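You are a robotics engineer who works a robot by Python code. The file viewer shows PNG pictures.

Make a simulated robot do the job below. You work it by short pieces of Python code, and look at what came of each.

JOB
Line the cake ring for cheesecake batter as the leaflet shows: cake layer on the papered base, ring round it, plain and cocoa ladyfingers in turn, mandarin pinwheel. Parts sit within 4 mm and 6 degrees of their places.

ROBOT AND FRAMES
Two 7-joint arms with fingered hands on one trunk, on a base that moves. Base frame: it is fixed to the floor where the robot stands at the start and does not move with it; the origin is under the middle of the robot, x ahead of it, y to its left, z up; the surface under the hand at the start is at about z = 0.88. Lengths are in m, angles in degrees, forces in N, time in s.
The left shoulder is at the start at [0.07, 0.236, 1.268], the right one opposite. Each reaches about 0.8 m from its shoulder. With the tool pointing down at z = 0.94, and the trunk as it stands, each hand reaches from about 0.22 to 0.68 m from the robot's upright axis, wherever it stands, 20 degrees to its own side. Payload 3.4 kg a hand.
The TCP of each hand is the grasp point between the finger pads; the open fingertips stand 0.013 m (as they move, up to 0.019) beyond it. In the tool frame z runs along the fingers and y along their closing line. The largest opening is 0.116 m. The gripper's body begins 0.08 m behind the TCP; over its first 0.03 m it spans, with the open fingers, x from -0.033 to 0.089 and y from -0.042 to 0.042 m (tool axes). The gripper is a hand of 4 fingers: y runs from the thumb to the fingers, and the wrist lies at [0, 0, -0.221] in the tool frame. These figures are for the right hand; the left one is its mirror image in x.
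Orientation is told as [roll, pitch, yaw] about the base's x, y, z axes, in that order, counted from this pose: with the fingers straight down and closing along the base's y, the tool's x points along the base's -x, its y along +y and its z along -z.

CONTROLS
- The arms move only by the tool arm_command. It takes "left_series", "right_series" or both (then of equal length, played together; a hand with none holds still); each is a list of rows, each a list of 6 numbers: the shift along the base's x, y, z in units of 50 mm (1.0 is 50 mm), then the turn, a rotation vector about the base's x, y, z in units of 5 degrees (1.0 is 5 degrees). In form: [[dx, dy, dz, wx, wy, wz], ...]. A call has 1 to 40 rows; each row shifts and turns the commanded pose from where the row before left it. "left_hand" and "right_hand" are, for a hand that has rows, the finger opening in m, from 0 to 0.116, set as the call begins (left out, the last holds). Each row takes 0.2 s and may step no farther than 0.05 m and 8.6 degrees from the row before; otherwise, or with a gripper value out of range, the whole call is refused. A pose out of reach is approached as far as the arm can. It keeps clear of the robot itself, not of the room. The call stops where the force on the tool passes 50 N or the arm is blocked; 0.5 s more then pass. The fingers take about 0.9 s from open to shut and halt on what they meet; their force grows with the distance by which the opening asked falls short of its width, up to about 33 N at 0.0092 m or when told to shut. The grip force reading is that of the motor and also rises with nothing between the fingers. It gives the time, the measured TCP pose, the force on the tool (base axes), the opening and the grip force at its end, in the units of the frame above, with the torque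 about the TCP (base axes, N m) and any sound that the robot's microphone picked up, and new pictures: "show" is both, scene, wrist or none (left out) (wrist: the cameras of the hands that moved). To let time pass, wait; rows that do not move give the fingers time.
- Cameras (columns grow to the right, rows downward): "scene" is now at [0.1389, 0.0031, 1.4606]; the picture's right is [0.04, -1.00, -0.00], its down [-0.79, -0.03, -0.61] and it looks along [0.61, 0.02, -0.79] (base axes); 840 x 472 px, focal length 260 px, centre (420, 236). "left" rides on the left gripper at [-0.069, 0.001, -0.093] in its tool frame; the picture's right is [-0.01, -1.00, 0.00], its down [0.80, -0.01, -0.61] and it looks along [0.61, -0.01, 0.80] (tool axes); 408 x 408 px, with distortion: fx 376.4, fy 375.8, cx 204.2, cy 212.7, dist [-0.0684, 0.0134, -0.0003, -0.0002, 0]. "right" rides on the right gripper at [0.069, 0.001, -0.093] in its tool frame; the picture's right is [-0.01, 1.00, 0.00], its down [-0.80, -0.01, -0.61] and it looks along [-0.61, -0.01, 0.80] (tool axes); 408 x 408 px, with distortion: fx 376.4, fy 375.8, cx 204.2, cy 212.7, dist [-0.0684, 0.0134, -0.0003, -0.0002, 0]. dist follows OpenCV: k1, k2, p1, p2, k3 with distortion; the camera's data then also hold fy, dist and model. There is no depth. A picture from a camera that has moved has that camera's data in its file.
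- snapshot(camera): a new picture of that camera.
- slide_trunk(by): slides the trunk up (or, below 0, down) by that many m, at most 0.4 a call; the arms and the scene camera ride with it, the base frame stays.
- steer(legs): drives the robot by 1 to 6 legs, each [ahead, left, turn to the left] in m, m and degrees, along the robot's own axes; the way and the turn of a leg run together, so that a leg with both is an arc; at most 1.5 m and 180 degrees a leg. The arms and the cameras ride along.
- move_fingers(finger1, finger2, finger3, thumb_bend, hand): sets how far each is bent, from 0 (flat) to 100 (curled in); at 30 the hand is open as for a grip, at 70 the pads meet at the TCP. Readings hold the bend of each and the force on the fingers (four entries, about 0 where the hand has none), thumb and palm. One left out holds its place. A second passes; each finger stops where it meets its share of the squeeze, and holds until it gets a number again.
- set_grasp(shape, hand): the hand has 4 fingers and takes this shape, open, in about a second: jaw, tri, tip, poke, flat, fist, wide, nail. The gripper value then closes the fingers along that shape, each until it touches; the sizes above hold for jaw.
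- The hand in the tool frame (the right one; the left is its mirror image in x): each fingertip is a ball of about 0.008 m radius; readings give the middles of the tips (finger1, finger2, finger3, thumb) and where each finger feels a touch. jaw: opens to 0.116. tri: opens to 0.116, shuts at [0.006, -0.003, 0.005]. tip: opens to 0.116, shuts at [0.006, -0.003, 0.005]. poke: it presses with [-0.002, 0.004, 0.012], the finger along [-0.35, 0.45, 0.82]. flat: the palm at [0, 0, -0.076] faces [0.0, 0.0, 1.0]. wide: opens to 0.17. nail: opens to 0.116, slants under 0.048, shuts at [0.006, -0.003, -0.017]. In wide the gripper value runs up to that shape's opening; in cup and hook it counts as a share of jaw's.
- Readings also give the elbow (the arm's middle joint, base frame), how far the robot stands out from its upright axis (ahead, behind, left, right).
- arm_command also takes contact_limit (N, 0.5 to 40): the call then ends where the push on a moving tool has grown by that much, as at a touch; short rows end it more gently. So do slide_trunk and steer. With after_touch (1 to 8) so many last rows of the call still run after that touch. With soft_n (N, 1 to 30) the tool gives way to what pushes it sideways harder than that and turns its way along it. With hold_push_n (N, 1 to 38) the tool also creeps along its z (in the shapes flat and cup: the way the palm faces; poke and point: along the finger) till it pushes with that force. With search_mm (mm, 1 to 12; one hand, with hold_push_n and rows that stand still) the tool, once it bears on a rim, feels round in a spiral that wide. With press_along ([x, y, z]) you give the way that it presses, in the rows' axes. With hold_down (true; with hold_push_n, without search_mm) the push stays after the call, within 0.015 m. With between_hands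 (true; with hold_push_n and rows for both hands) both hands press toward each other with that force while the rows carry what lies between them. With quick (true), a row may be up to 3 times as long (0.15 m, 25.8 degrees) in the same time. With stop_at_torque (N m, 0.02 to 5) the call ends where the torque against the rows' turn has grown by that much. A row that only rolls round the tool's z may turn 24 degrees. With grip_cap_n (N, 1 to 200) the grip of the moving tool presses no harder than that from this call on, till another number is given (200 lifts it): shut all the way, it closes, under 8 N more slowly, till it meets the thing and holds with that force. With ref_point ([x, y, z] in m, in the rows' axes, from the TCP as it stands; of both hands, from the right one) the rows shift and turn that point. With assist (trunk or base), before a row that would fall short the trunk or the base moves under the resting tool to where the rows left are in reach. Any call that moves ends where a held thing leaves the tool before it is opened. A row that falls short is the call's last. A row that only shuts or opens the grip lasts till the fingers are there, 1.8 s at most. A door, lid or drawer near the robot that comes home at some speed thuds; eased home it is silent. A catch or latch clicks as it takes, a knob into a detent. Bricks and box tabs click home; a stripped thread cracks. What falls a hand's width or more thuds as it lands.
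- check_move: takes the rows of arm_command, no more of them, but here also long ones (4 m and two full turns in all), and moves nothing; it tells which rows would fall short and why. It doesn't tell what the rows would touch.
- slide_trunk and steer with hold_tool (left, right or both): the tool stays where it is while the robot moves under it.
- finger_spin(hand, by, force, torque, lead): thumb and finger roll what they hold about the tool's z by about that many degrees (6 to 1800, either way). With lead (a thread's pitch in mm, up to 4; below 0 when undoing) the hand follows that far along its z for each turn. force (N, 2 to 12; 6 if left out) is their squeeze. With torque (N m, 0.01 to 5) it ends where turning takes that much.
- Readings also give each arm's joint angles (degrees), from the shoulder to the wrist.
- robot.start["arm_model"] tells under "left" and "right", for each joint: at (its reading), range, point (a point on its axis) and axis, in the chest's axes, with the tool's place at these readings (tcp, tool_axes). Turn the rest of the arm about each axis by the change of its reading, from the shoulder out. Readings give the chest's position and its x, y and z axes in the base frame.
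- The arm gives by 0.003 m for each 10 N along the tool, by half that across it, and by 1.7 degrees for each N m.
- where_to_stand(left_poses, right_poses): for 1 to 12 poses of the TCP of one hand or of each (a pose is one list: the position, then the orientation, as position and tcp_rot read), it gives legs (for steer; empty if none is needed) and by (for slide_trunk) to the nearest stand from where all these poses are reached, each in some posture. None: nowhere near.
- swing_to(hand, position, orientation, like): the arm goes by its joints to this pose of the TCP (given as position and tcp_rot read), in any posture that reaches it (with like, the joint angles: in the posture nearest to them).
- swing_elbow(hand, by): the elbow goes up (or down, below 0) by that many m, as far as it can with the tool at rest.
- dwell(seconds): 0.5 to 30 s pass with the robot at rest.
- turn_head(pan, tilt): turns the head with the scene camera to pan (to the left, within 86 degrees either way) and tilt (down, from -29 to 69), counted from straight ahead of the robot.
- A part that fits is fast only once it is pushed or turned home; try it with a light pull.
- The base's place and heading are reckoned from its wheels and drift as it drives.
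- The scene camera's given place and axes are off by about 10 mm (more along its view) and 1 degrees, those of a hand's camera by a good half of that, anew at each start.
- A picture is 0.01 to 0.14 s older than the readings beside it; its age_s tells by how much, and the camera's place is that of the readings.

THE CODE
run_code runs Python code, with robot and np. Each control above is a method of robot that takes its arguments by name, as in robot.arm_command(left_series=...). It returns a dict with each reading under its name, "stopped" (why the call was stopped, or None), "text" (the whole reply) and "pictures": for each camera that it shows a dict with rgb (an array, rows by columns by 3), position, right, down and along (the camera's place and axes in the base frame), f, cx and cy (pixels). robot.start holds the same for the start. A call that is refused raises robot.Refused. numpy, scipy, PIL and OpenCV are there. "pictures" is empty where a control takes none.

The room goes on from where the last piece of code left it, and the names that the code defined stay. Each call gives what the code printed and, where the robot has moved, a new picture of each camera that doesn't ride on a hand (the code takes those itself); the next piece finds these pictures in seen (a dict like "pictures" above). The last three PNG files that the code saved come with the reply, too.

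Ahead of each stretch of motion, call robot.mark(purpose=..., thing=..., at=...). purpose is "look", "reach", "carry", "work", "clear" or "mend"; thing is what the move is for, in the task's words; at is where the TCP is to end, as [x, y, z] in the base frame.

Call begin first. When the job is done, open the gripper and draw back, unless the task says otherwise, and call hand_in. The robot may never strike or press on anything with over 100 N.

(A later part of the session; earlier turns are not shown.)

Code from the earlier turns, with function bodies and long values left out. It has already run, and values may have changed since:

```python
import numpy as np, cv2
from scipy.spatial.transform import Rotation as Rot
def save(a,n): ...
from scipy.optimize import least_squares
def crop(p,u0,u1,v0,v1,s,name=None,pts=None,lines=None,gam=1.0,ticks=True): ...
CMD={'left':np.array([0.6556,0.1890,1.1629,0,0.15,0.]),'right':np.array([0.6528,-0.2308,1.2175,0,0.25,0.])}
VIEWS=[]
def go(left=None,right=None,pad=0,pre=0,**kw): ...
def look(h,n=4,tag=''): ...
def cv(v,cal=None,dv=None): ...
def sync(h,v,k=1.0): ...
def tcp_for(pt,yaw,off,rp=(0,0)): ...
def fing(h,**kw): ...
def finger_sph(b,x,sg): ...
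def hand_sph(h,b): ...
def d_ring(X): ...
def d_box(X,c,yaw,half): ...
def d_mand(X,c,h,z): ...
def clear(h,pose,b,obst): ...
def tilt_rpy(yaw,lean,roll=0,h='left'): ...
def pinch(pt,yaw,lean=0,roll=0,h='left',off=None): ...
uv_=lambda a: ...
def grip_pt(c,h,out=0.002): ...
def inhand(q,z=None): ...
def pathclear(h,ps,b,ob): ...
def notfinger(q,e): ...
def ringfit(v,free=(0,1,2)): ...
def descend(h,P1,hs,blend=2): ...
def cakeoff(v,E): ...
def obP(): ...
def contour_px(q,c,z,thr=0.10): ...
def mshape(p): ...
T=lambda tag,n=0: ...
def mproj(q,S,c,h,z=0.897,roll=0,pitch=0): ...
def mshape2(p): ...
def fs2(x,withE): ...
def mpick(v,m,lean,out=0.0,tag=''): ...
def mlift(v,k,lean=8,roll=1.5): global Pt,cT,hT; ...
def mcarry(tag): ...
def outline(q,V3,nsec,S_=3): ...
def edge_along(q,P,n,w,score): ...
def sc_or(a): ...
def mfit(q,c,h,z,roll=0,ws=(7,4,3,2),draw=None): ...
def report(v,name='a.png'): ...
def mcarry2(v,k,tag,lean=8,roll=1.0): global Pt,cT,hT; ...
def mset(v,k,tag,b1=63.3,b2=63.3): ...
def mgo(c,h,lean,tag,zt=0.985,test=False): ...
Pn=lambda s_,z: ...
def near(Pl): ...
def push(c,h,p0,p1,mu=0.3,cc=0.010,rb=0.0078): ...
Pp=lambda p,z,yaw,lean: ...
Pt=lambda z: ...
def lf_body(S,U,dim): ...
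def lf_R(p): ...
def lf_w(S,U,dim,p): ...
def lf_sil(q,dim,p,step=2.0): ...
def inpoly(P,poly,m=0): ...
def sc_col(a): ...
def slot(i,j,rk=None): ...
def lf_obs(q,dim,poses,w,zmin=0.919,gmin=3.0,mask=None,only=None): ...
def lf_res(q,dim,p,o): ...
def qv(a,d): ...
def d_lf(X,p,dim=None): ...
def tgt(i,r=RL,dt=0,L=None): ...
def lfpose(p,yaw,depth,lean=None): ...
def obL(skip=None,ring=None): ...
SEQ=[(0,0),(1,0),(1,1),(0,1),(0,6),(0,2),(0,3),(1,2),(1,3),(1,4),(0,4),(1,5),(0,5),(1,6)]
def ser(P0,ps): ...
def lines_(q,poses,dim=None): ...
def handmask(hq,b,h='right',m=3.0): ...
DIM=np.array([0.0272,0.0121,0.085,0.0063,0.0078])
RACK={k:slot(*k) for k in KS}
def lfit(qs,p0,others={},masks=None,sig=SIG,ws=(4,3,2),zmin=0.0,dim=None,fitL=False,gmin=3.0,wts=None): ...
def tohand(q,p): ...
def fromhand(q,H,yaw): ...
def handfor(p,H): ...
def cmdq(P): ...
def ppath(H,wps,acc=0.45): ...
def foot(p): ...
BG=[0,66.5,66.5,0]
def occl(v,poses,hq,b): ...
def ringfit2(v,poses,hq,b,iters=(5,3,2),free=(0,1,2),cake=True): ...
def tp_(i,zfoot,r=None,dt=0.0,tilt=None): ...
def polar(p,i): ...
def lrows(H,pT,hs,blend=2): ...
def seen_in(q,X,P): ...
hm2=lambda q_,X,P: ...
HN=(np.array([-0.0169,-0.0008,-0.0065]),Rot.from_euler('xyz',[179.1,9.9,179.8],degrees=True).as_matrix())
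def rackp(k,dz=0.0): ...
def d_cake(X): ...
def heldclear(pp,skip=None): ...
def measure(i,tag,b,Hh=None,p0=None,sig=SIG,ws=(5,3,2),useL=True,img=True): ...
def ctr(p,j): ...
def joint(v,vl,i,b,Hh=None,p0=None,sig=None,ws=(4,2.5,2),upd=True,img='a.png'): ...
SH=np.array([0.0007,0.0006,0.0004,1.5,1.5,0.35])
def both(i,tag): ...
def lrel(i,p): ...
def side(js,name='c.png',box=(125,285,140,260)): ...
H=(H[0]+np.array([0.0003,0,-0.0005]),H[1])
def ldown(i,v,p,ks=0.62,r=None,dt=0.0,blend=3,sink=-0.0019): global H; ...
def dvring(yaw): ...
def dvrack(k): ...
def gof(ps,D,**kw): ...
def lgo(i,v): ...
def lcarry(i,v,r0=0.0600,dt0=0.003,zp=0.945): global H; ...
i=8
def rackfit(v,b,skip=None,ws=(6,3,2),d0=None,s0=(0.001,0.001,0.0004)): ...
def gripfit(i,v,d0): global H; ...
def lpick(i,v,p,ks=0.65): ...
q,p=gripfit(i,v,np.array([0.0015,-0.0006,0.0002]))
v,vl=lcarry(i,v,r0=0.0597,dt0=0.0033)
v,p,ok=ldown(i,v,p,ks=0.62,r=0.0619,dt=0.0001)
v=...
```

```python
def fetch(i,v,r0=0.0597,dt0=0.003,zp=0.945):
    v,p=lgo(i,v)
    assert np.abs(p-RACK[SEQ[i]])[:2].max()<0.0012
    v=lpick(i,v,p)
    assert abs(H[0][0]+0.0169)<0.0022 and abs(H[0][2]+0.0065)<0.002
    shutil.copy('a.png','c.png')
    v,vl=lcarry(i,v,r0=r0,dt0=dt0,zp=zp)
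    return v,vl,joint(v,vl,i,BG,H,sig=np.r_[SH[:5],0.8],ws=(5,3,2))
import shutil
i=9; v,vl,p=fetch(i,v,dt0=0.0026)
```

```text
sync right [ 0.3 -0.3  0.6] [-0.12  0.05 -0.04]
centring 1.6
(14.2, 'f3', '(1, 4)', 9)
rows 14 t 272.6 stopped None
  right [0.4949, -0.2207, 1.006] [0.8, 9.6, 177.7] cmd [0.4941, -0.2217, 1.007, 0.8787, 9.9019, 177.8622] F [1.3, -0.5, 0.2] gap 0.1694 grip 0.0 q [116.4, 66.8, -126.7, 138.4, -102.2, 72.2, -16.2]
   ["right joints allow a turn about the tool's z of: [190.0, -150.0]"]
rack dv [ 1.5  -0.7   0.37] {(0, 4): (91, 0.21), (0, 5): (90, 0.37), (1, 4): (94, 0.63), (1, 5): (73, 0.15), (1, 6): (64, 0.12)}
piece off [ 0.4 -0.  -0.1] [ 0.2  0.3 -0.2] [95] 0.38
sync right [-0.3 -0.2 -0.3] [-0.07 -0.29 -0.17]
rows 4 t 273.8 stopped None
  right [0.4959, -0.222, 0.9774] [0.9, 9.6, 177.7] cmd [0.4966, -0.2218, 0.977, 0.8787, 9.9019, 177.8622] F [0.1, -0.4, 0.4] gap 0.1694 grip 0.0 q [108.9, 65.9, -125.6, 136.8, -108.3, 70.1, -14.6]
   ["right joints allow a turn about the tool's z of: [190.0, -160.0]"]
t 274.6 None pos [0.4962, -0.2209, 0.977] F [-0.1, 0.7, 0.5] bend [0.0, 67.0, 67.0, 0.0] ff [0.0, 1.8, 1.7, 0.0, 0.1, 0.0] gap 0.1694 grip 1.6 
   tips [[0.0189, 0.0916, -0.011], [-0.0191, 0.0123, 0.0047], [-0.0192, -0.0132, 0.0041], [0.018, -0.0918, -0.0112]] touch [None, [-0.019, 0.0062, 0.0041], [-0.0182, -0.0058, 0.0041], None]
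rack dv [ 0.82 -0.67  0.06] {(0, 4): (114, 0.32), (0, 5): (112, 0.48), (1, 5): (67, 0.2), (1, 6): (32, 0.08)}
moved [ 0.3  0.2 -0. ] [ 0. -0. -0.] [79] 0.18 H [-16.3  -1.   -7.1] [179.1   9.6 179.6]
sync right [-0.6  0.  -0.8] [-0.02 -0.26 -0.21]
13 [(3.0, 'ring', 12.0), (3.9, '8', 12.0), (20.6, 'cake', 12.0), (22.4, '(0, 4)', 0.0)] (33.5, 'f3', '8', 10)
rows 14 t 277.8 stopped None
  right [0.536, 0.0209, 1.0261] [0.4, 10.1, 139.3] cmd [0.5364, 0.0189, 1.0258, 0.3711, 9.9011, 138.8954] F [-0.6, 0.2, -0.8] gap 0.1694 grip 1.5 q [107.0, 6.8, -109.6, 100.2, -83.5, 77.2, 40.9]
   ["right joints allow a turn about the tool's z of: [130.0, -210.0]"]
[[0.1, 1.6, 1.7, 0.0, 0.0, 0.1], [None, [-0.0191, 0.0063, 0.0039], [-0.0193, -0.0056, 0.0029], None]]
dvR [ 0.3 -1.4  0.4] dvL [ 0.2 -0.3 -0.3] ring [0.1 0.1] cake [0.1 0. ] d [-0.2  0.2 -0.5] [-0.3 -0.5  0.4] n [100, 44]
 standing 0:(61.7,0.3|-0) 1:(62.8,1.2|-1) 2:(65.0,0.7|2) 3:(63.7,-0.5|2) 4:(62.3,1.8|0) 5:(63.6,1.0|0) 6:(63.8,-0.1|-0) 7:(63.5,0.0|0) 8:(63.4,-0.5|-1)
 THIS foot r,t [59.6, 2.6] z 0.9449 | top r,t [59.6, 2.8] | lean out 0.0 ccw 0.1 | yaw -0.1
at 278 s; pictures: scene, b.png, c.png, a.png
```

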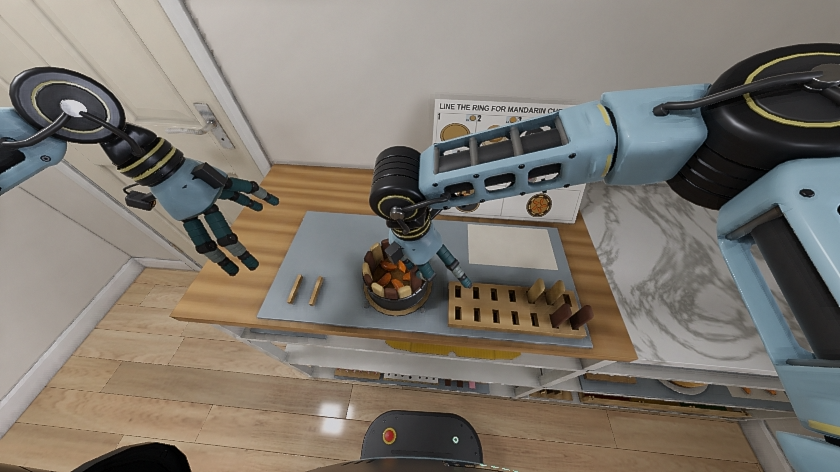

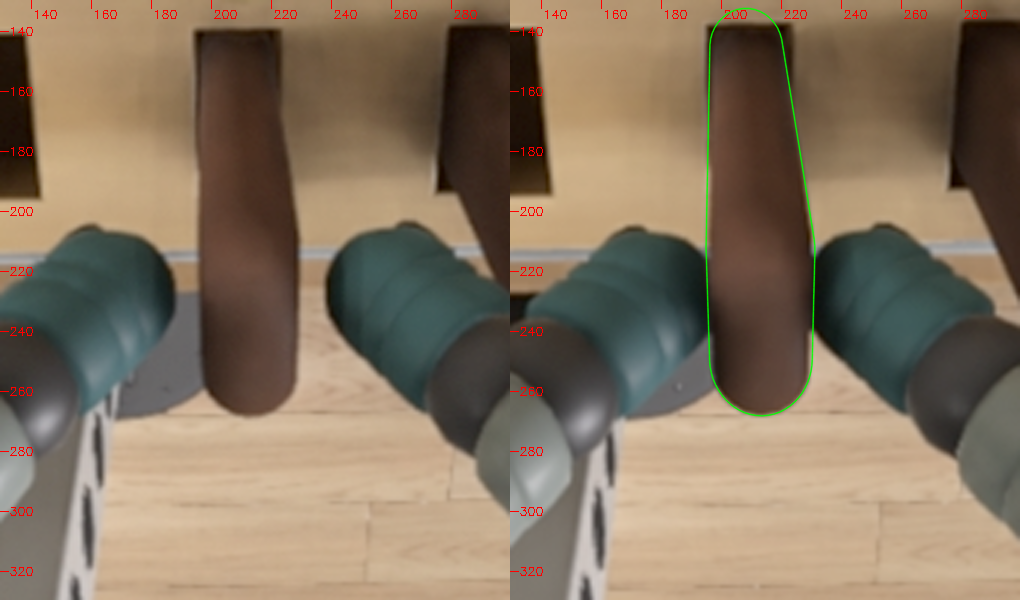

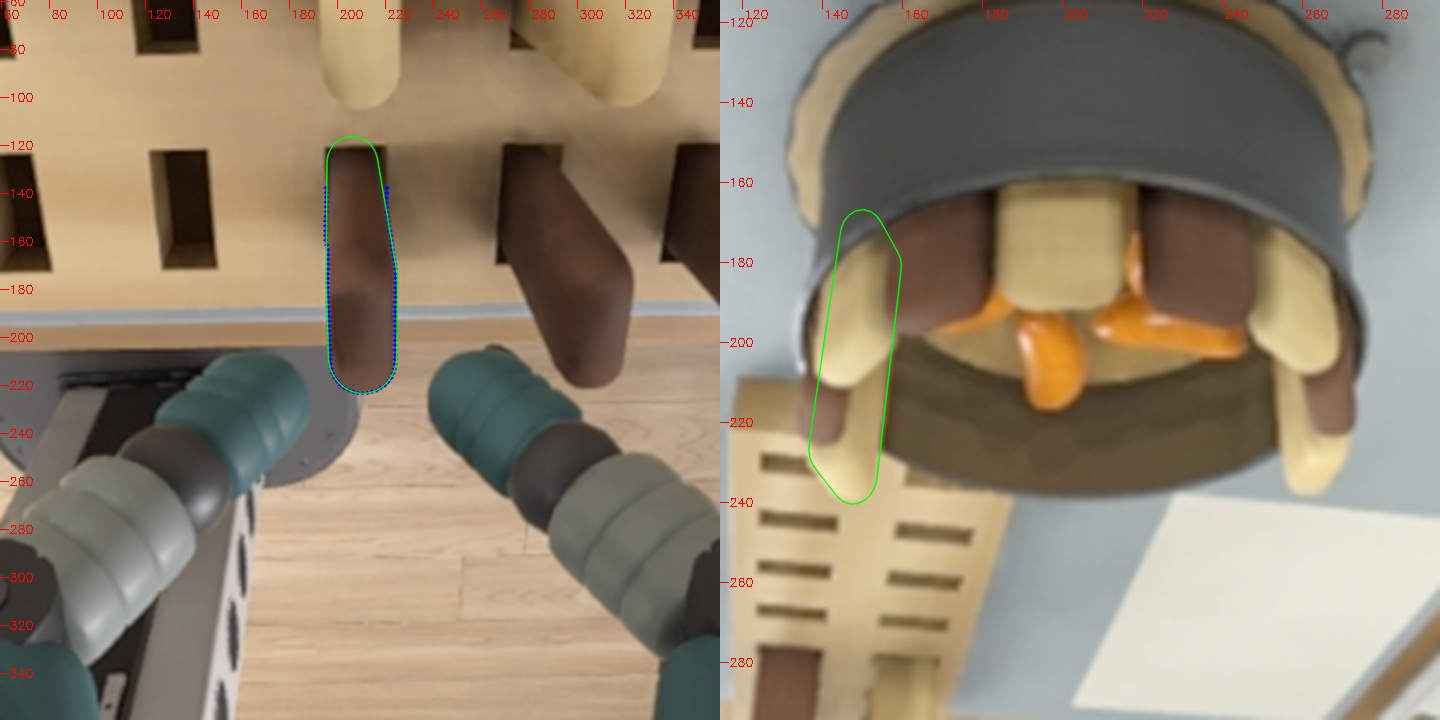

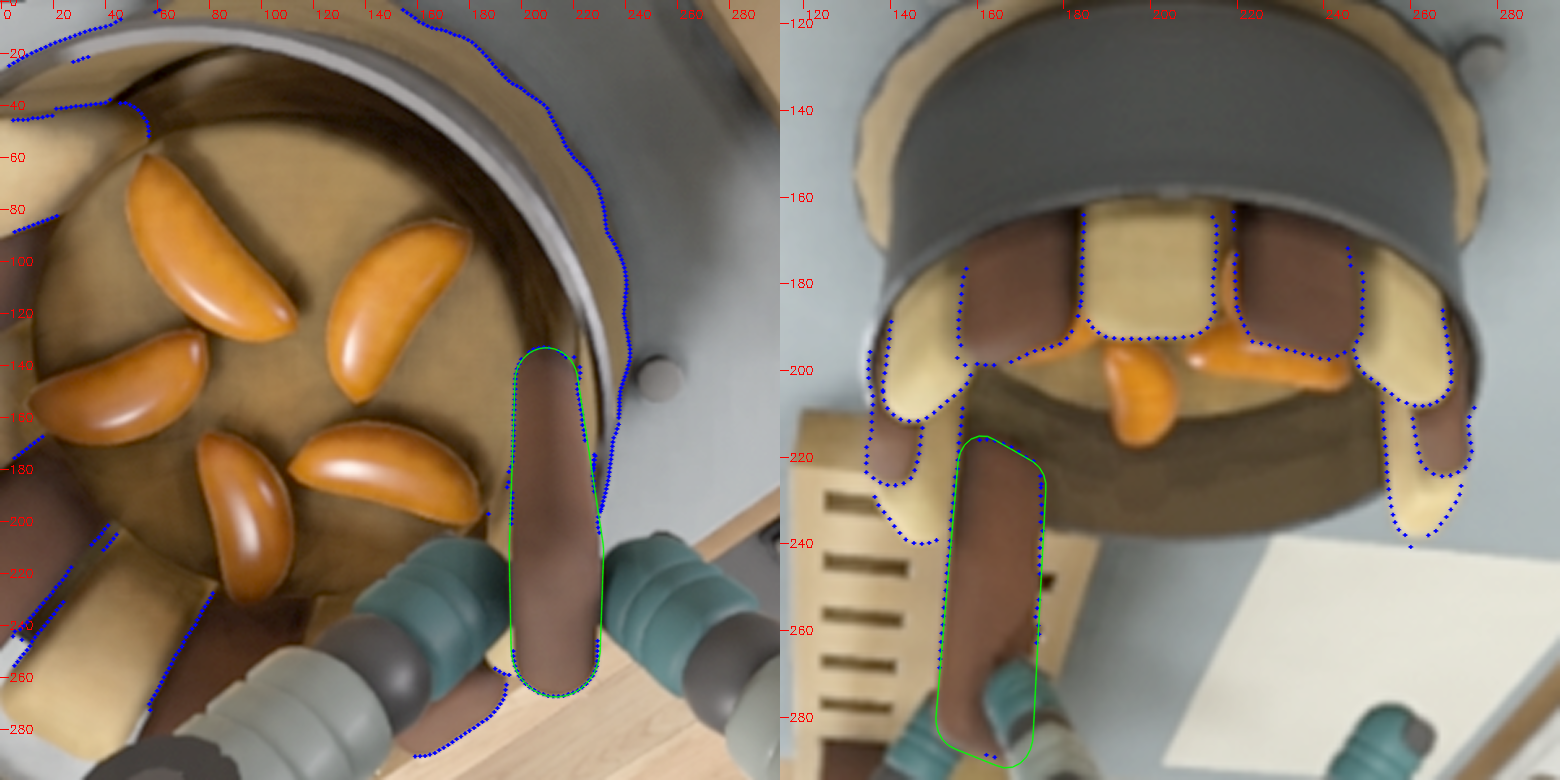

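```python
v,p,ok=ldown(i,v,p,ks=0.62,r=0.0620,dt=-0.0004)
if ok: v=lrel(i,p)
```

```text
H [-15.8  -0.9  -7.1] [ 179.7   10.3 -179.9]
sync right [0.5 0.5 0.5] [-0.02  0.26  0.28]
rows 12 t 280.9 stopped stopped in row 12 (right hand): the force on the tool changed by as much as was asked; the commanded pose now lies on the row's line, as far along as the tool got
  right [0.5319, 0.0201, 0.9791] [-0.2, 10.2, 139.0] cmd [0.5319, 0.0201, 0.9791, -0.2, 10.2, 139.0] F [-0.5, 0.9, -0.4] gap 0.1694 grip 2.0 q [102.7, 5.5, -113.8, 100.2, -89.0, 72.6, 43.9]
   ["right joints allow a turn about the tool's z of: [130.0, -210.0]", "stopped in row 12 (right hand): the force on the tool changed by as much as was asked; the commanded pose now lies on the row's line, as far along as the tool got"]
[[0.0, 1.9, 1.9, 0.1, 0.0, 0.1], [None, [-0.0196, 0.0066, 0.004], [-0.0189, -0.0062, 0.0042], None]]
dvR [ 0.8 -1.5 -0.1] dvL [ 0.1 -0.3 -0.3] ring [-0.   0.1] cake [0. 0.] d [-0.2 -0.2  0.1] [-0.5 -0.3  0. ] n [72, 10]
 standing 0:(61.8,0.2|-0) 1:(62.8,1.2|-1) 2:(64.9,0.7|2) 3:(63.8,-0.7|2) 4:(62.3,1.9|0) 5:(63.7,1.1|1) 6:(63.7,-0.0|-0) 7:(63.4,-0.2|-0) 8:(63.4,-0.9|-1)
 THIS foot r,t [61.9, 0.2] z 0.8982 | top r,t [62.3, 0.3] | lean out 0.3 ccw 0.0 | yaw -0.7
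err [-0.1  0.6  0.4] ok True
t 281.7 None pos [0.5318, 0.0201, 0.9791] F [-1.1, 0.2, 1.1] bend [0.0, 65.0, 64.0, 0.0] ff [0.0, 0.0, 0.0, 0.0, 0.1, 0.0] gap 0.1694 grip 0.1 
   tips [[0.0189, 0.0916, -0.011], [-0.019, 0.0164, 0.0038], [-0.0191, -0.017, 0.0044], [0.018, -0.0918, -0.0112]] touch None
lean search (np.float32(20.112486), np.float64(0.0))
dvR [ 0.8 -1.5 -0.1] dvL [ 0.1 -0.2 -0.3] ring [0.  0.1] cake [0. 0.] d [-0.3 -0.4  0. ] [ 0.1 -0.2 -0. ] n [96, 11]
 standing 0:(61.9,0.1|-0) 1:(62.8,1.2|-1) 2:(64.9,0.8|2) 3:(63.8,-0.8|2) 4:(62.2,2.0|0) 5:(63.7,1.1|1) 6:(63.6,0.0|-1) 7:(63.4,-0.3|-1) 8:(63.4,-1.0|-1)
 THIS foot r,t [61.8, -0.2] z 0.8978 | top r,t [61.5, -0.2] | lean out -0.2 ccw -0.0 | yaw -0.5
at 282 s; pictures: scene, b.png, c.png
```

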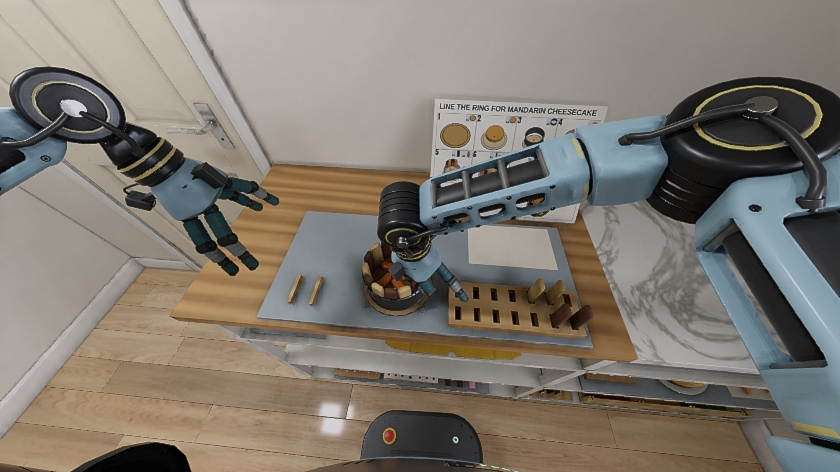

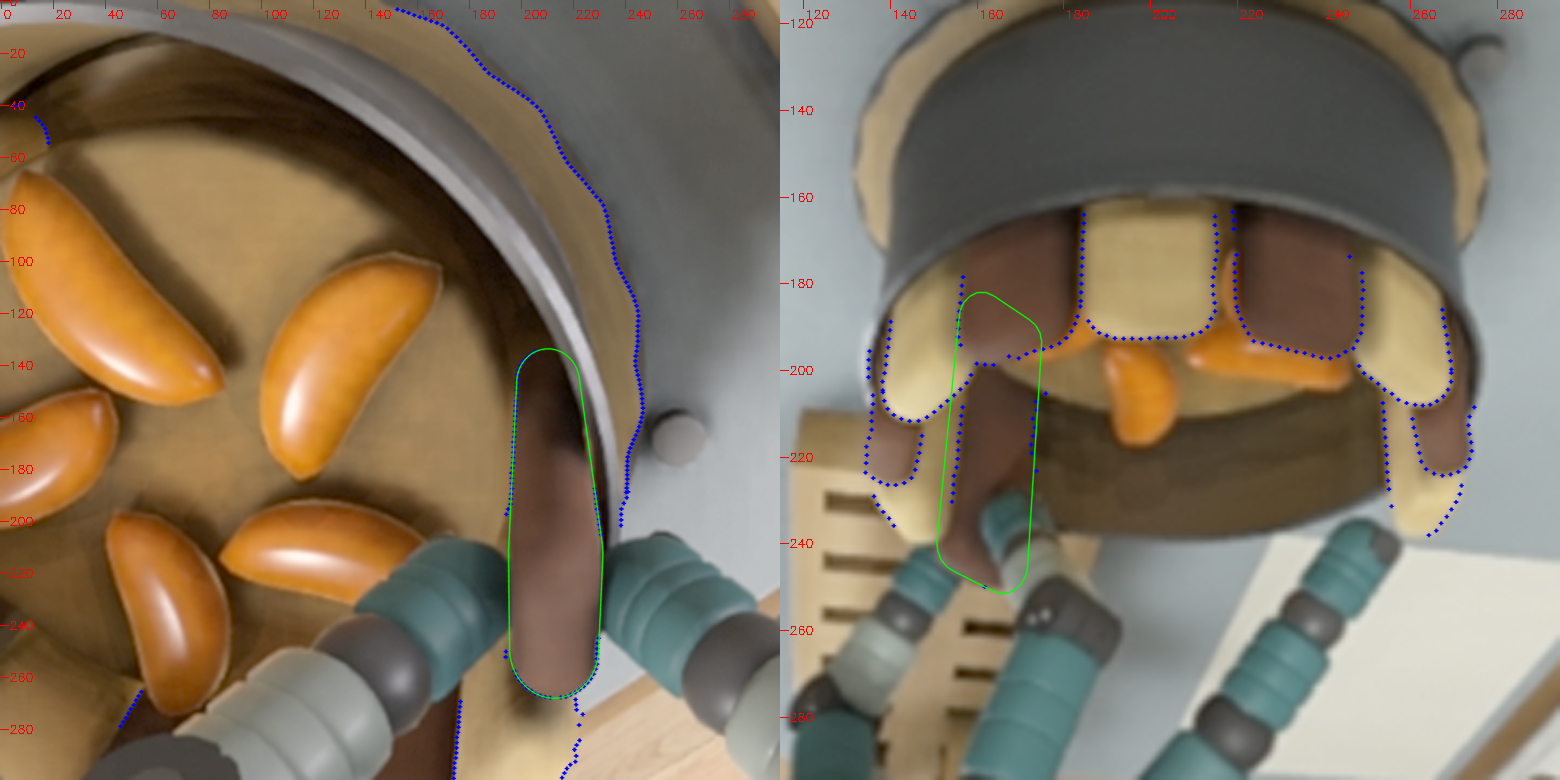

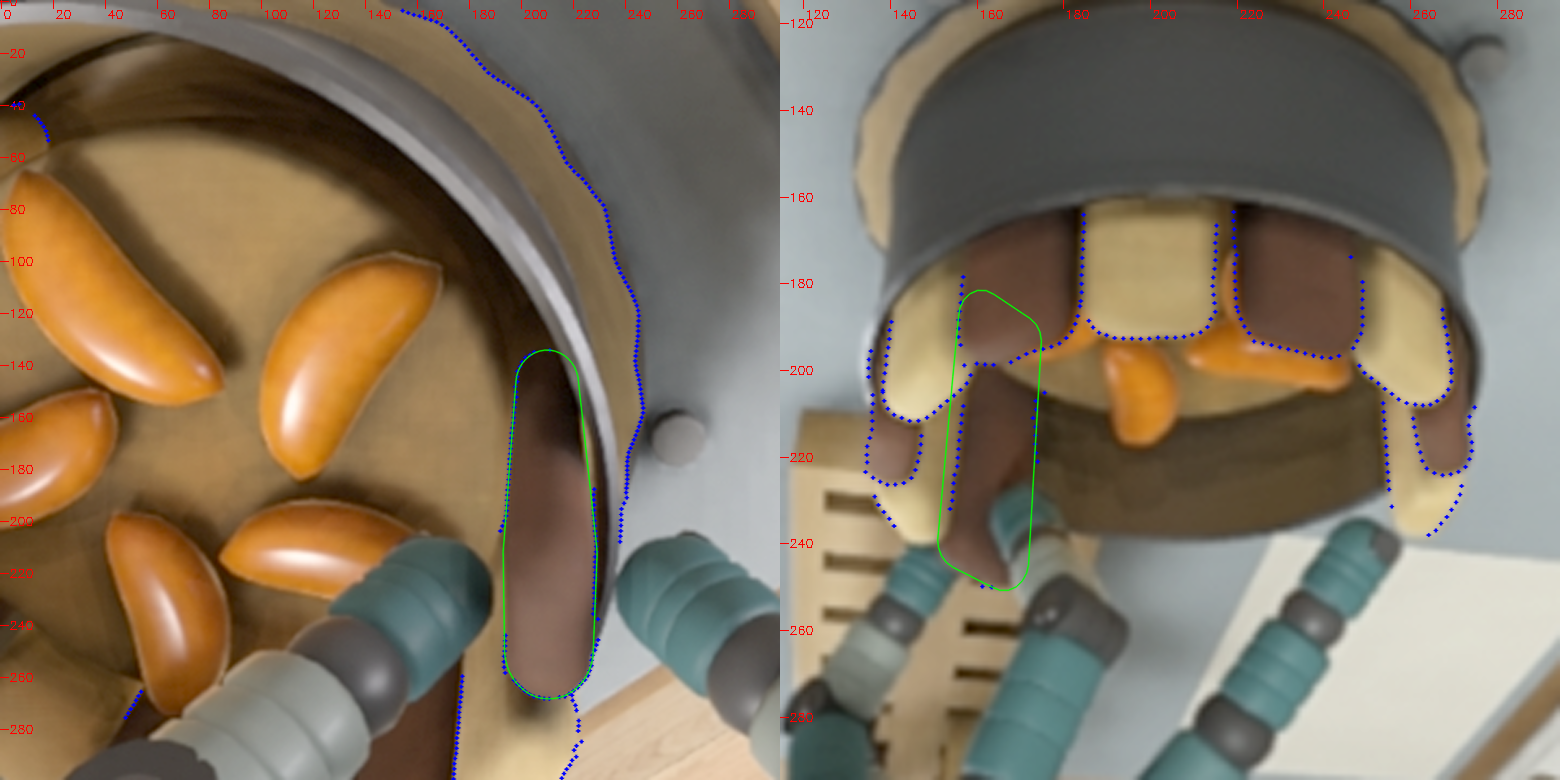

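```python
i=10; v,vl,p=fetch(i,v,dt0=0.0026)
```

```text
sync right [-0.1 -1.4  0.4] [-0.06  0.07 -0.03]
centring -0.9
(14.2, 'f3', '(0, 4)', 7)
rows 12 t 284.4 stopped None
  right [0.5439, -0.2241, 1.0089] [0.8, 10.0, 178.0] cmd [0.5448, -0.2238, 1.007, 0.8787, 9.9019, 177.8622] F [0.2, 0.0, 0.3] gap 0.1694 grip 0.1 q [114.7, 61.0, -125.4, 127.6, -98.9, 68.8, -21.9]
   ["right joints allow a turn about the tool's z of: [190.0, -150.0]"]
rack dv [ 2.5  -0.55  0.27] {(0, 4): (69, 0.35), (0, 5): (64, 0.39), (1, 5): (28, 0.12), (1, 6): (36, 0.25)}
piece off [ 0.1  0.  -0. ] [-0.2 -0.2  0. ] [69] 0.13
sync right [-0.3 -1.   1.1] [-0.09  0.13  0.08]
rows 4 t 285.8 stopped None
  right [0.5442, -0.2232, 0.9777] [0.9, 9.9, 178.0] cmd [0.5463, -0.2236, 0.977, 0.8787, 9.9019, 177.8622] F [0.4, 0.4, 0.3] gap 0.1694 grip 0.1 q [107.0, 60.4, -123.3, 126.1, -104.5, 67.3, -20.3]
   ["right joints allow a turn about the tool's z of: [190.0, -150.0]"]
t 286.9 None pos [0.5442, -0.2231, 0.9775] F [0.9, 0.5, -0.8] bend [0.0, 68.0, 67.0, 0.0] ff [0.0, 2.1, 2.1, 0.1, 0.0, 0.0] gap 0.1694 grip 2.4 
   tips [[0.0189, 0.0916, -0.011], [-0.0183, 0.0119, 0.0031], [-0.0199, -0.0128, 0.0028], [0.018, -0.0918, -0.0112]] touch [None, [-0.0195, 0.0055, 0.0023], [-0.0189, -0.0058, 0.0028], None]
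rack dv [ 2.37 -0.48  0.13] {(0, 5): (65, 0.41), (1, 5): (47, 0.19), (1, 6): (26, 0.08)}
moved [-0.4 -0.3  0. ] [-0.7 -0.2 -0. ] [73] 0.2 H [-17.3  -0.8  -6. ] [ 179.4    9.9 -179.4]
sync right [-0.2 -0.3  0.6] [-0.01 -0.02  0.07]
13 [(3.1, '9', 12.0), (3.1, 'ring', 12.0), (11.7, 'm0', 12.0), (20.6, 'cake', 12.0)] (34.1, 'f3', '9', 10)
rows 14 t 290.3 stopped None
  right [0.5624, 0.0159, 1.0259] [0.5, 10.1, 164.7] cmd [0.5648, 0.0136, 1.027, 0.3711, 9.9011, 164.6096] F [-0.1, 0.7, -0.8] gap 0.1694 grip 2.3 q [106.5, 10.4, -110.3, 99.7, -86.5, 73.3, 12.7]
   ["right joints allow a turn about the tool's z of: [160.0, -180.0]"]
[[0.0, 2.1, 2.0, 0.0, 0.0, 0.0], [None, [-0.0188, 0.0051, 0.0031], [-0.0188, -0.0061, 0.0035], None]]
dvR [ 1.2 -1.8 -0.1] dvL [ 0.3 -0.1  0.1] ring [0. 0.] cake [0.1 0. ] d [-0.2  0.4 -0.3] [-0.2 -1.8  0.1] n [99, 48]
 standing 0:(61.9,0.5|0) 1:(62.9,1.1|-1) 2:(65.0,0.8|2) 3:(63.6,-0.7|2) 4:(62.2,1.9|0) 5:(63.6,1.2|1) 6:(63.6,0.3|-1) 7:(63.3,-0.3|-1) 8:(63.8,-1.0|-1) 9:(61.6,-0.1|-1)
 THIS foot r,t [62.3, 2.5] z 0.9435 | top r,t [60.1, 2.4] | lean out -1.5 ccw -0.1 | yaw -0.2
at 290 s; pictures: scene, b.png, c.png, a.png
```

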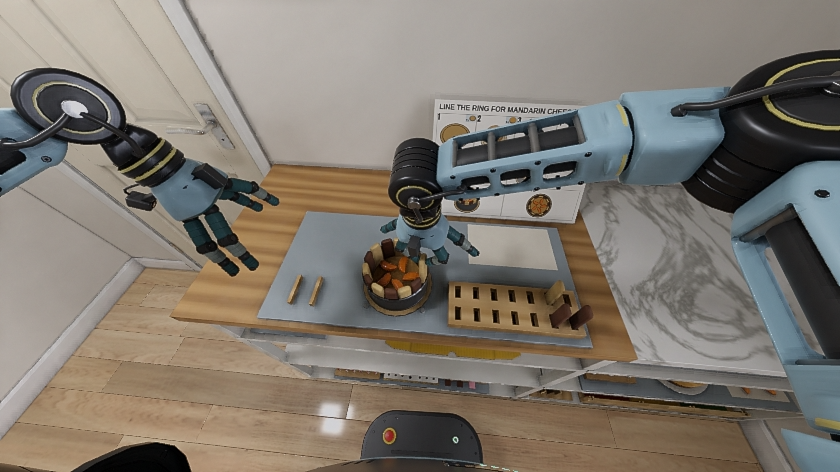

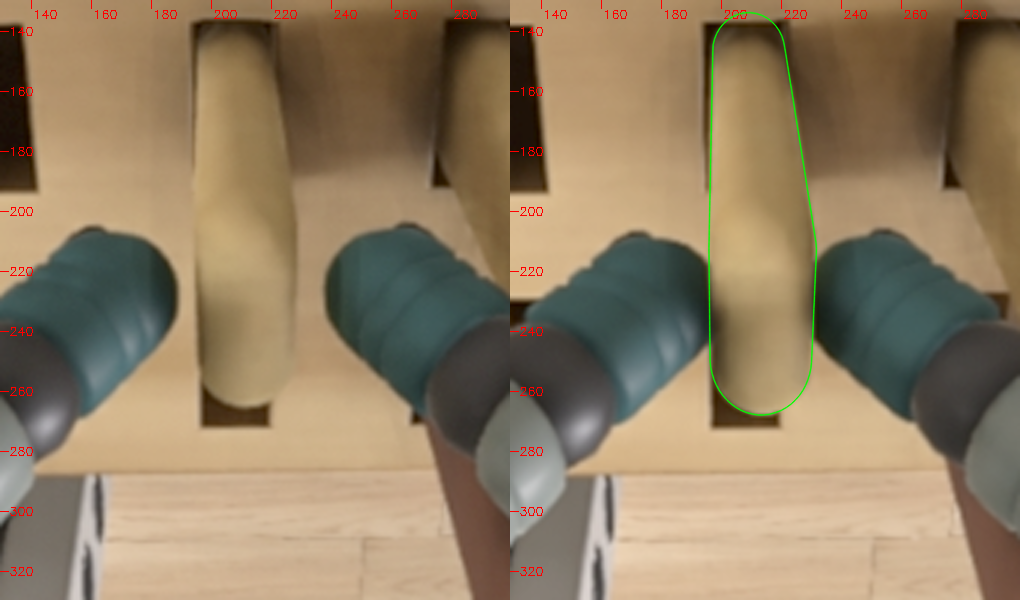

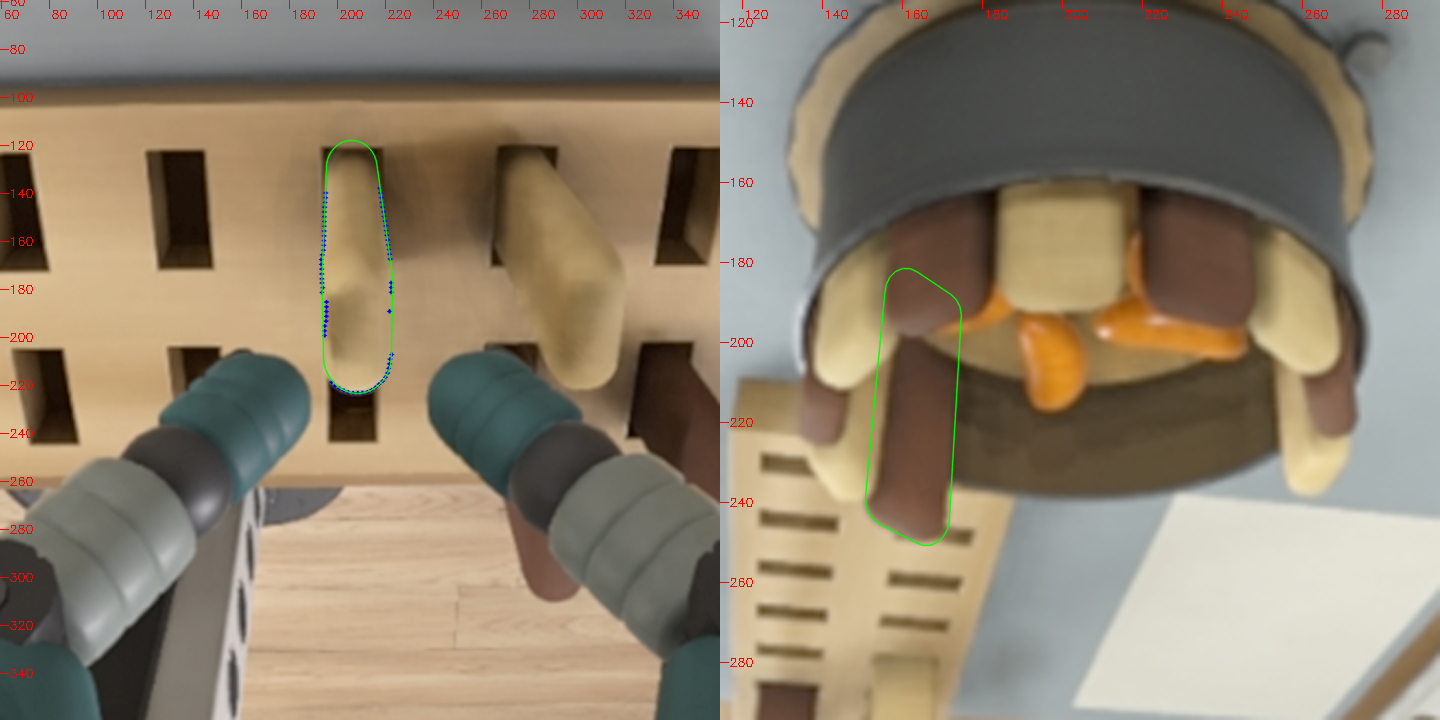

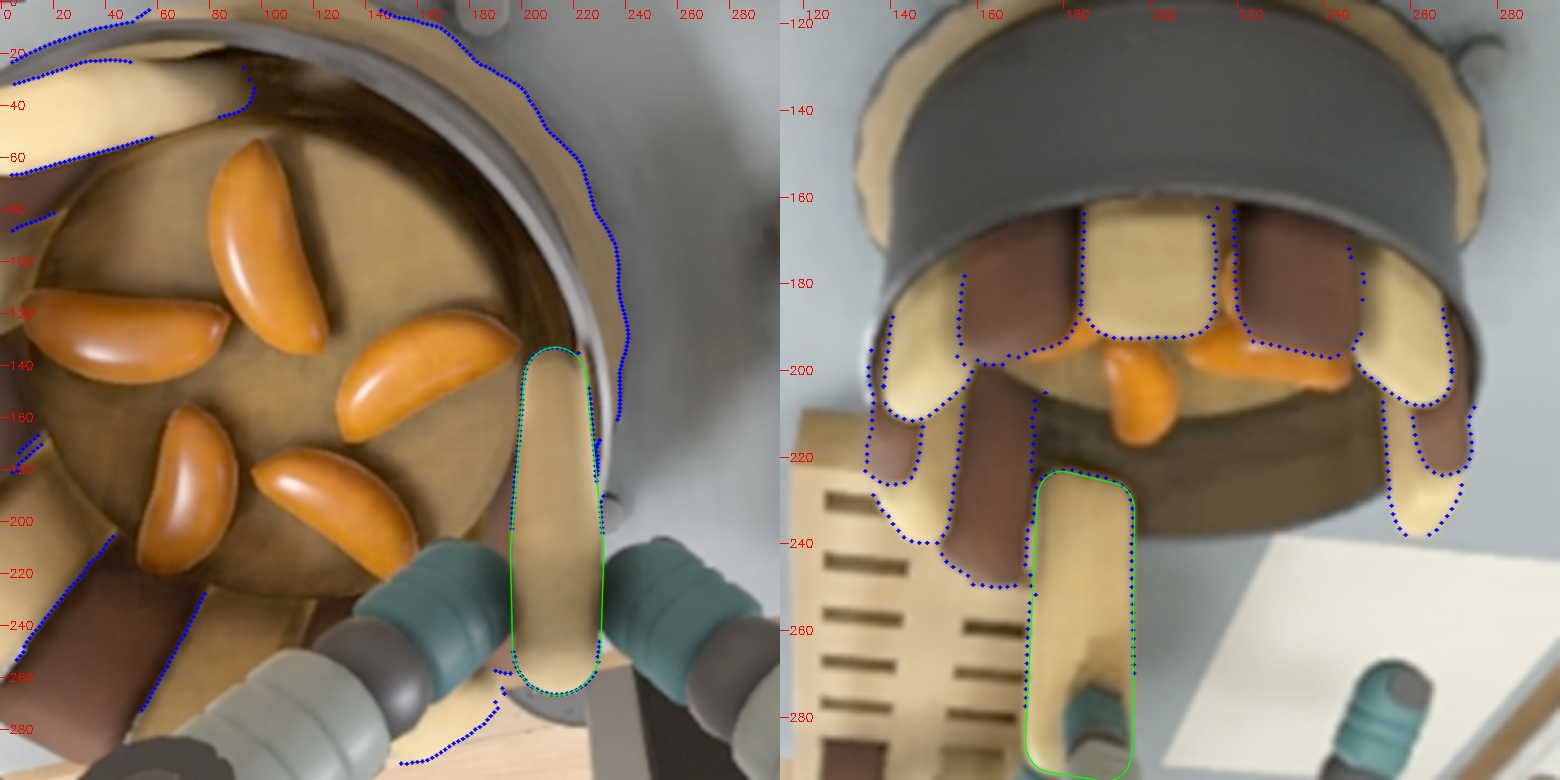

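```python
v,p,ok=ldown(i,v,p,ks=0.62,r=0.0622,dt=-0.0006)
if ok: v=lrel(i,p)
```

```text
H [-16.7  -1.   -6.1] [-179.   10.  180.]
sync right [-0.5  0.3 -1.1] [ 0.13  0.21 -0.01]
rows 12 t 293.5 stopped stopped in row 12 (right hand): the force on the tool changed by as much as was asked; the commanded pose now lies on the row's line, as far along as the tool got
  right [0.5612, 0.0133, 0.9789] [-1.4, 9.8, 164.7] cmd [0.5612, 0.0133, 0.9789, -1.4, 9.8, 164.7] F [0.5, -0.1, -0.1] gap 0.1694 grip 1.6 q [101.9, 10.7, -113.9, 100.6, -92.4, 67.6, 15.0]
   ["right joints allow a turn about the tool's z of: [160.0, -180.0]", "stopped in row 12 (right hand): the force on the tool changed by as much as was asked; the commanded pose now lies on the row's line, as far along as the tool got"]
[[0.0, 2.4, 2.3, 0.1, 0.0, 0.0], [None, [-0.0186, 0.0055, 0.0035], [-0.019, -0.0065, 0.0029], None]]
dvR [ 0.9 -1.1  0.3] dvL [ 0.4 -0.2  0. ] ring [-0.1 -0. ] cake [ 0. -0.] d [-0.  -0.1  0.1] [-0.8  0.   0. ] n [74, 10]
 standing 0:(62.1,0.5|-0) 1:(62.9,1.1|-1) 2:(65.0,0.8|2) 3:(63.6,-0.9|2) 4:(62.2,1.9|0) 5:(63.6,1.2|1) 6:(63.5,0.3|-1) 7:(63.3,-0.3|-1) 8:(63.6,-1.0|-1) 9:(61.7,-0.5|0)
 THIS foot r,t [61.6, -0.4] z 0.8974 | top r,t [62.3, -0.1] | lean out 0.5 ccw 0.2 | yaw -0.6
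err [-0.6  0.2 -0.4] ok True
t 294.6 None pos [0.5611, 0.0133, 0.9791] F [0.1, -0.3, -0.4] bend [0.0, 64.0, 64.0, 0.0] ff [0.1, 0.1, 0.0, 0.0, 0.0, 0.1] gap 0.1694 grip 0.1 
   tips [[0.0189, 0.0916, -0.011], [-0.0193, 0.0157, 0.0042], [-0.0189, -0.0168, 0.0045], [0.018, -0.0918, -0.0112]] touch None
lean search (np.float32(24.2905), np.float64(0.75))
dvR [ 0.9 -1.   0.2] dvL [ 0.5 -0.2 -0. ] ring [-0.1 -0. ] cake [ 0. -0.] d [-0.1 -0.4  0. ] [-0.4 -0.2 -0. ] n [103, 9]
 standing 0:(62.1,0.3|0) 1:(62.9,1.1|-1) 2:(65.0,0.8|2) 3:(63.6,-1.0|2) 4:(62.1,1.9|0) 5:(63.6,1.1|1) 6:(63.4,0.3|-1) 7:(63.2,-0.3|-1) 8:(63.6,-1.0|-1) 9:(61.7,-0.5|0)
 THIS foot r,t [61.8, -0.8] z 0.8978 | top r,t [62.5, -0.8] | lean out 0.5 ccw -0.0 | yaw -1.0
at 295 s; pictures: scene, b.png, c.png
```

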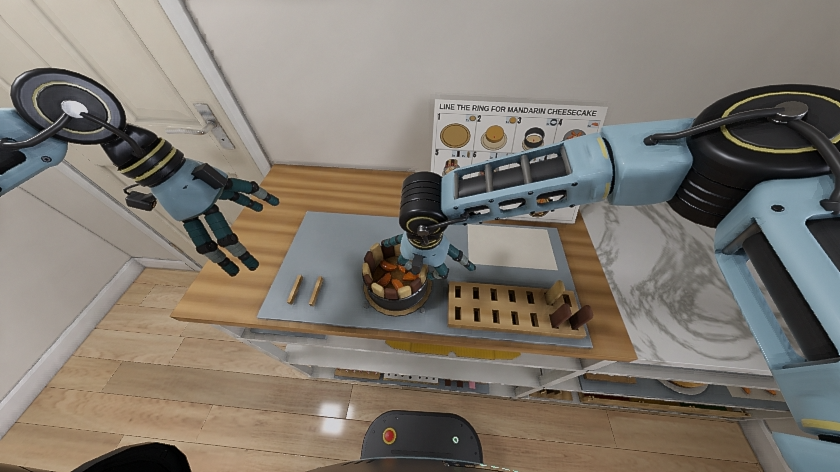

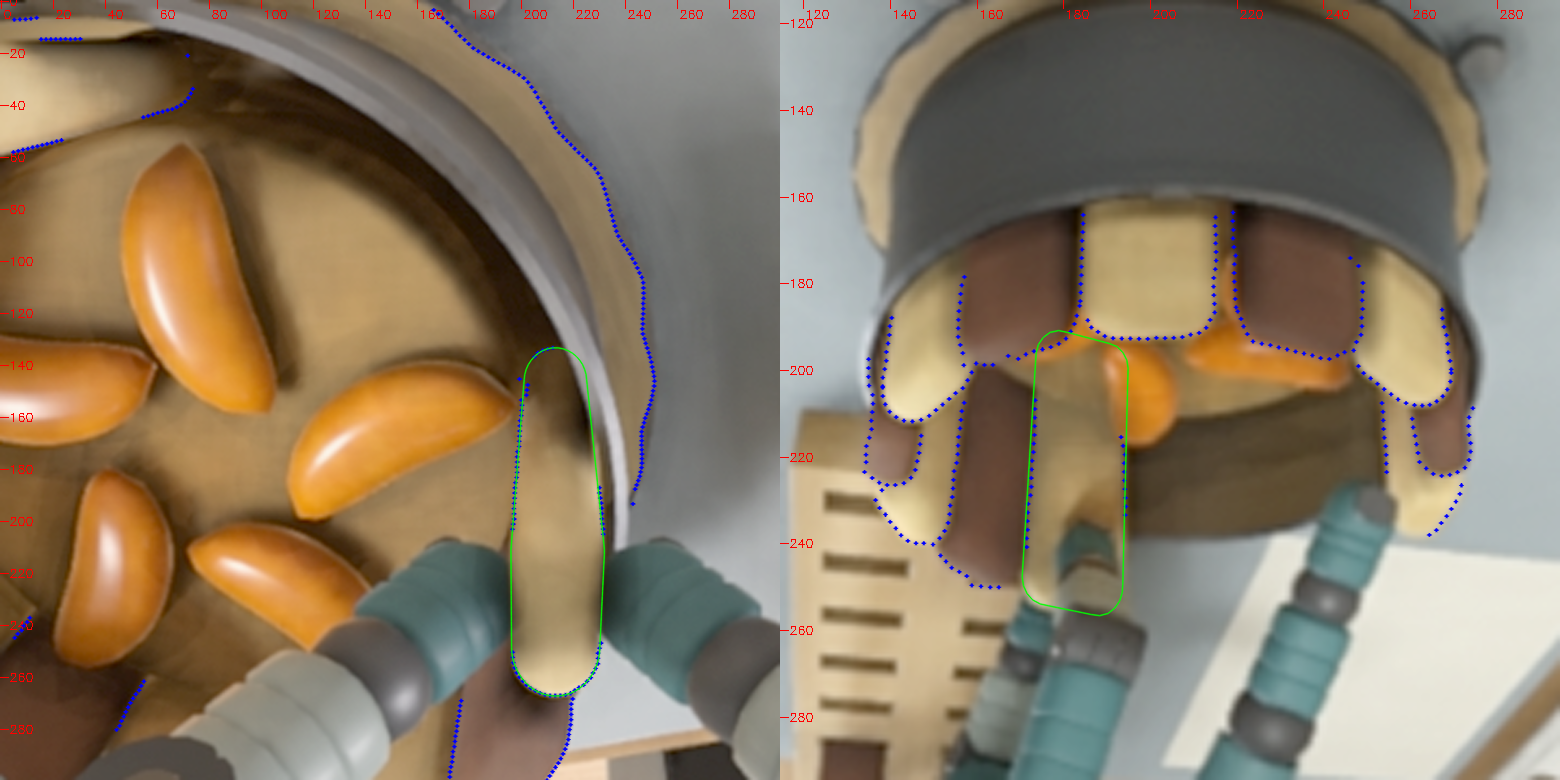

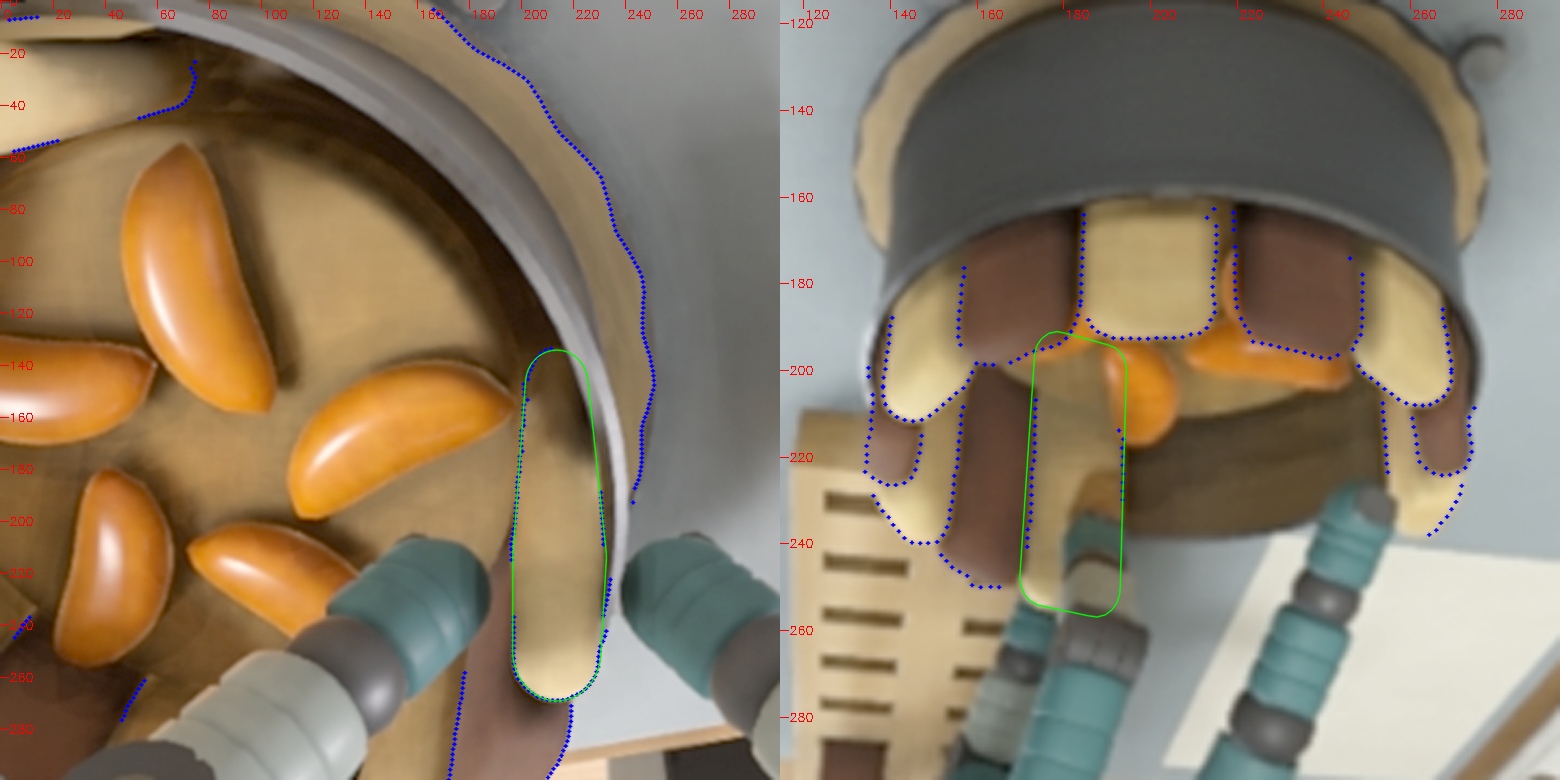

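```python
i=11; v,vl,p=fetch(i,v,r0=0.0597,dt0=0.0024)
```

```text
sync right [-0.8 -0.9  0.8] [-0.06  0.02 -0.09]
centring 0.2
(14.2, 'f3', '(1, 5)', 7)
rows 12 t 297.4 stopped None
  right [0.492, -0.2613, 1.0075] [0.8, 9.8, 177.7] cmd [0.4936, -0.2619, 1.007, 0.8787, 9.9019, 177.8622] F [0.6, 0.4, -0.8] gap 0.1694 grip 0.0 q [116.7, 77.9, -127.4, 138.9, -104.3, 74.8, -25.8]
   ["right joints allow a turn about the tool's z of: [190.0, -140.0]"]
rack dv [ 2.17 -0.99  0.25] {(0, 5): (92, 0.26), (1, 5): (94, 0.59), (1, 6): (73, 0.18)}
piece off [ 0.2 -0.1 -0.1] [-0.3  0.4 -0.1] [94] 0.44
sync right [-0.6 -0.3  1. ] [-0.12 -0.1  -0.19]
rows 4 t 298.6 stopped None
  right [0.4929, -0.262, 0.9765] [1.0, 9.6, 177.6] cmd [0.4949, -0.2619, 0.977, 0.8787, 9.9019, 177.8622] F [0.1, 0.0, 0.9] gap 0.1694 grip 0.0 q [107.8, 76.8, -125.1, 137.2, -110.1, 71.6, -24.3]
   ["right joints allow a turn about the tool's z of: [190.0, -150.0]"]
t 299.4 None pos [0.4927, -0.262, 0.9765] F [-0.3, -0.3, -0.2] bend [0.0, 67.0, 67.0, 0.0] ff [0.0, 1.6, 1.8, 0.0, 0.0, 0.1] gap 0.1694 grip 1.5 
   tips [[0.0189, 0.0916, -0.011], [-0.0189, 0.013, 0.0039], [-0.0196, -0.0127, 0.004], [0.018, -0.0918, -0.0112]] touch [None, [-0.0193, 0.0055, 0.0047], [-0.0195, -0.0053, 0.0044], None]
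rack dv [ 2.15 -0.56  0.07] {(0, 5): (113, 0.38), (1, 6): (66, 0.28)}
moved [ 0.2 -0.9  0. ] [ 0.2  0.9 -0.1] [77] 0.37 H [-16.4  -0.6  -6. ] [178.1   9.8 179.4]
sync right [-0.6 -0.7  0.4] [ 0.03 -0.05 -0.22]
14 [(3.2, 'ring', 13.0), (3.8, '10', 13.0), (12.2, 'm0', 13.0), (20.7, 'cake', 13.0)] (34.0, 'f3', '10', 11)
rows 15 t 302.8 stopped None
  right [0.5901, 0.0195, 1.0262] [0.5, 9.9, -169.6] cmd [0.5912, 0.0204, 1.0269, 0.3711, 9.9011, 190.3239] F [-0.6, 0.6, 0.1] gap 0.1694 grip 1.5 q [102.5, 12.9, -107.2, 95.9, -89.1, 71.9, -17.8]
   ["right joints allow a turn about the tool's z of: [190.0, -150.0]"]
[[0.0, 1.8, 1.6, 0.0, 0.1, 0.1], [None, [-0.0188, 0.0067, 0.0037], [-0.0188, -0.0058, 0.004], None]]
dvR [ 1.7  0.7 -0.2] dvL [ 1.3 -0.2 -0. ] ring [0.1 0. ] cake [ 0.  -0.1] d [ 0.2  0.1 -0.5] [0.1 0.1 0.4] n [89, 68]
 standing 0:(61.9,0.8|0) 1:(62.8,1.0|-0) 2:(65.0,0.7|2) 3:(63.7,-1.0|2) 4:(62.2,1.9|0) 5:(63.5,1.2|1) 6:(63.4,0.3|-1) 7:(63.1,-0.3|-1) 8:(63.5,-0.9|-1) 9:(62.2,-0.6|1) 10:(62.8,-1.0|-1)
 THIS foot r,t [61.2, 2.0] z 0.9435 | top r,t [61.8, 2.5] | lean out 0.4 ccw 0.3 | yaw 0.1
at 303 s; pictures: scene, b.png, c.png, a.png
```

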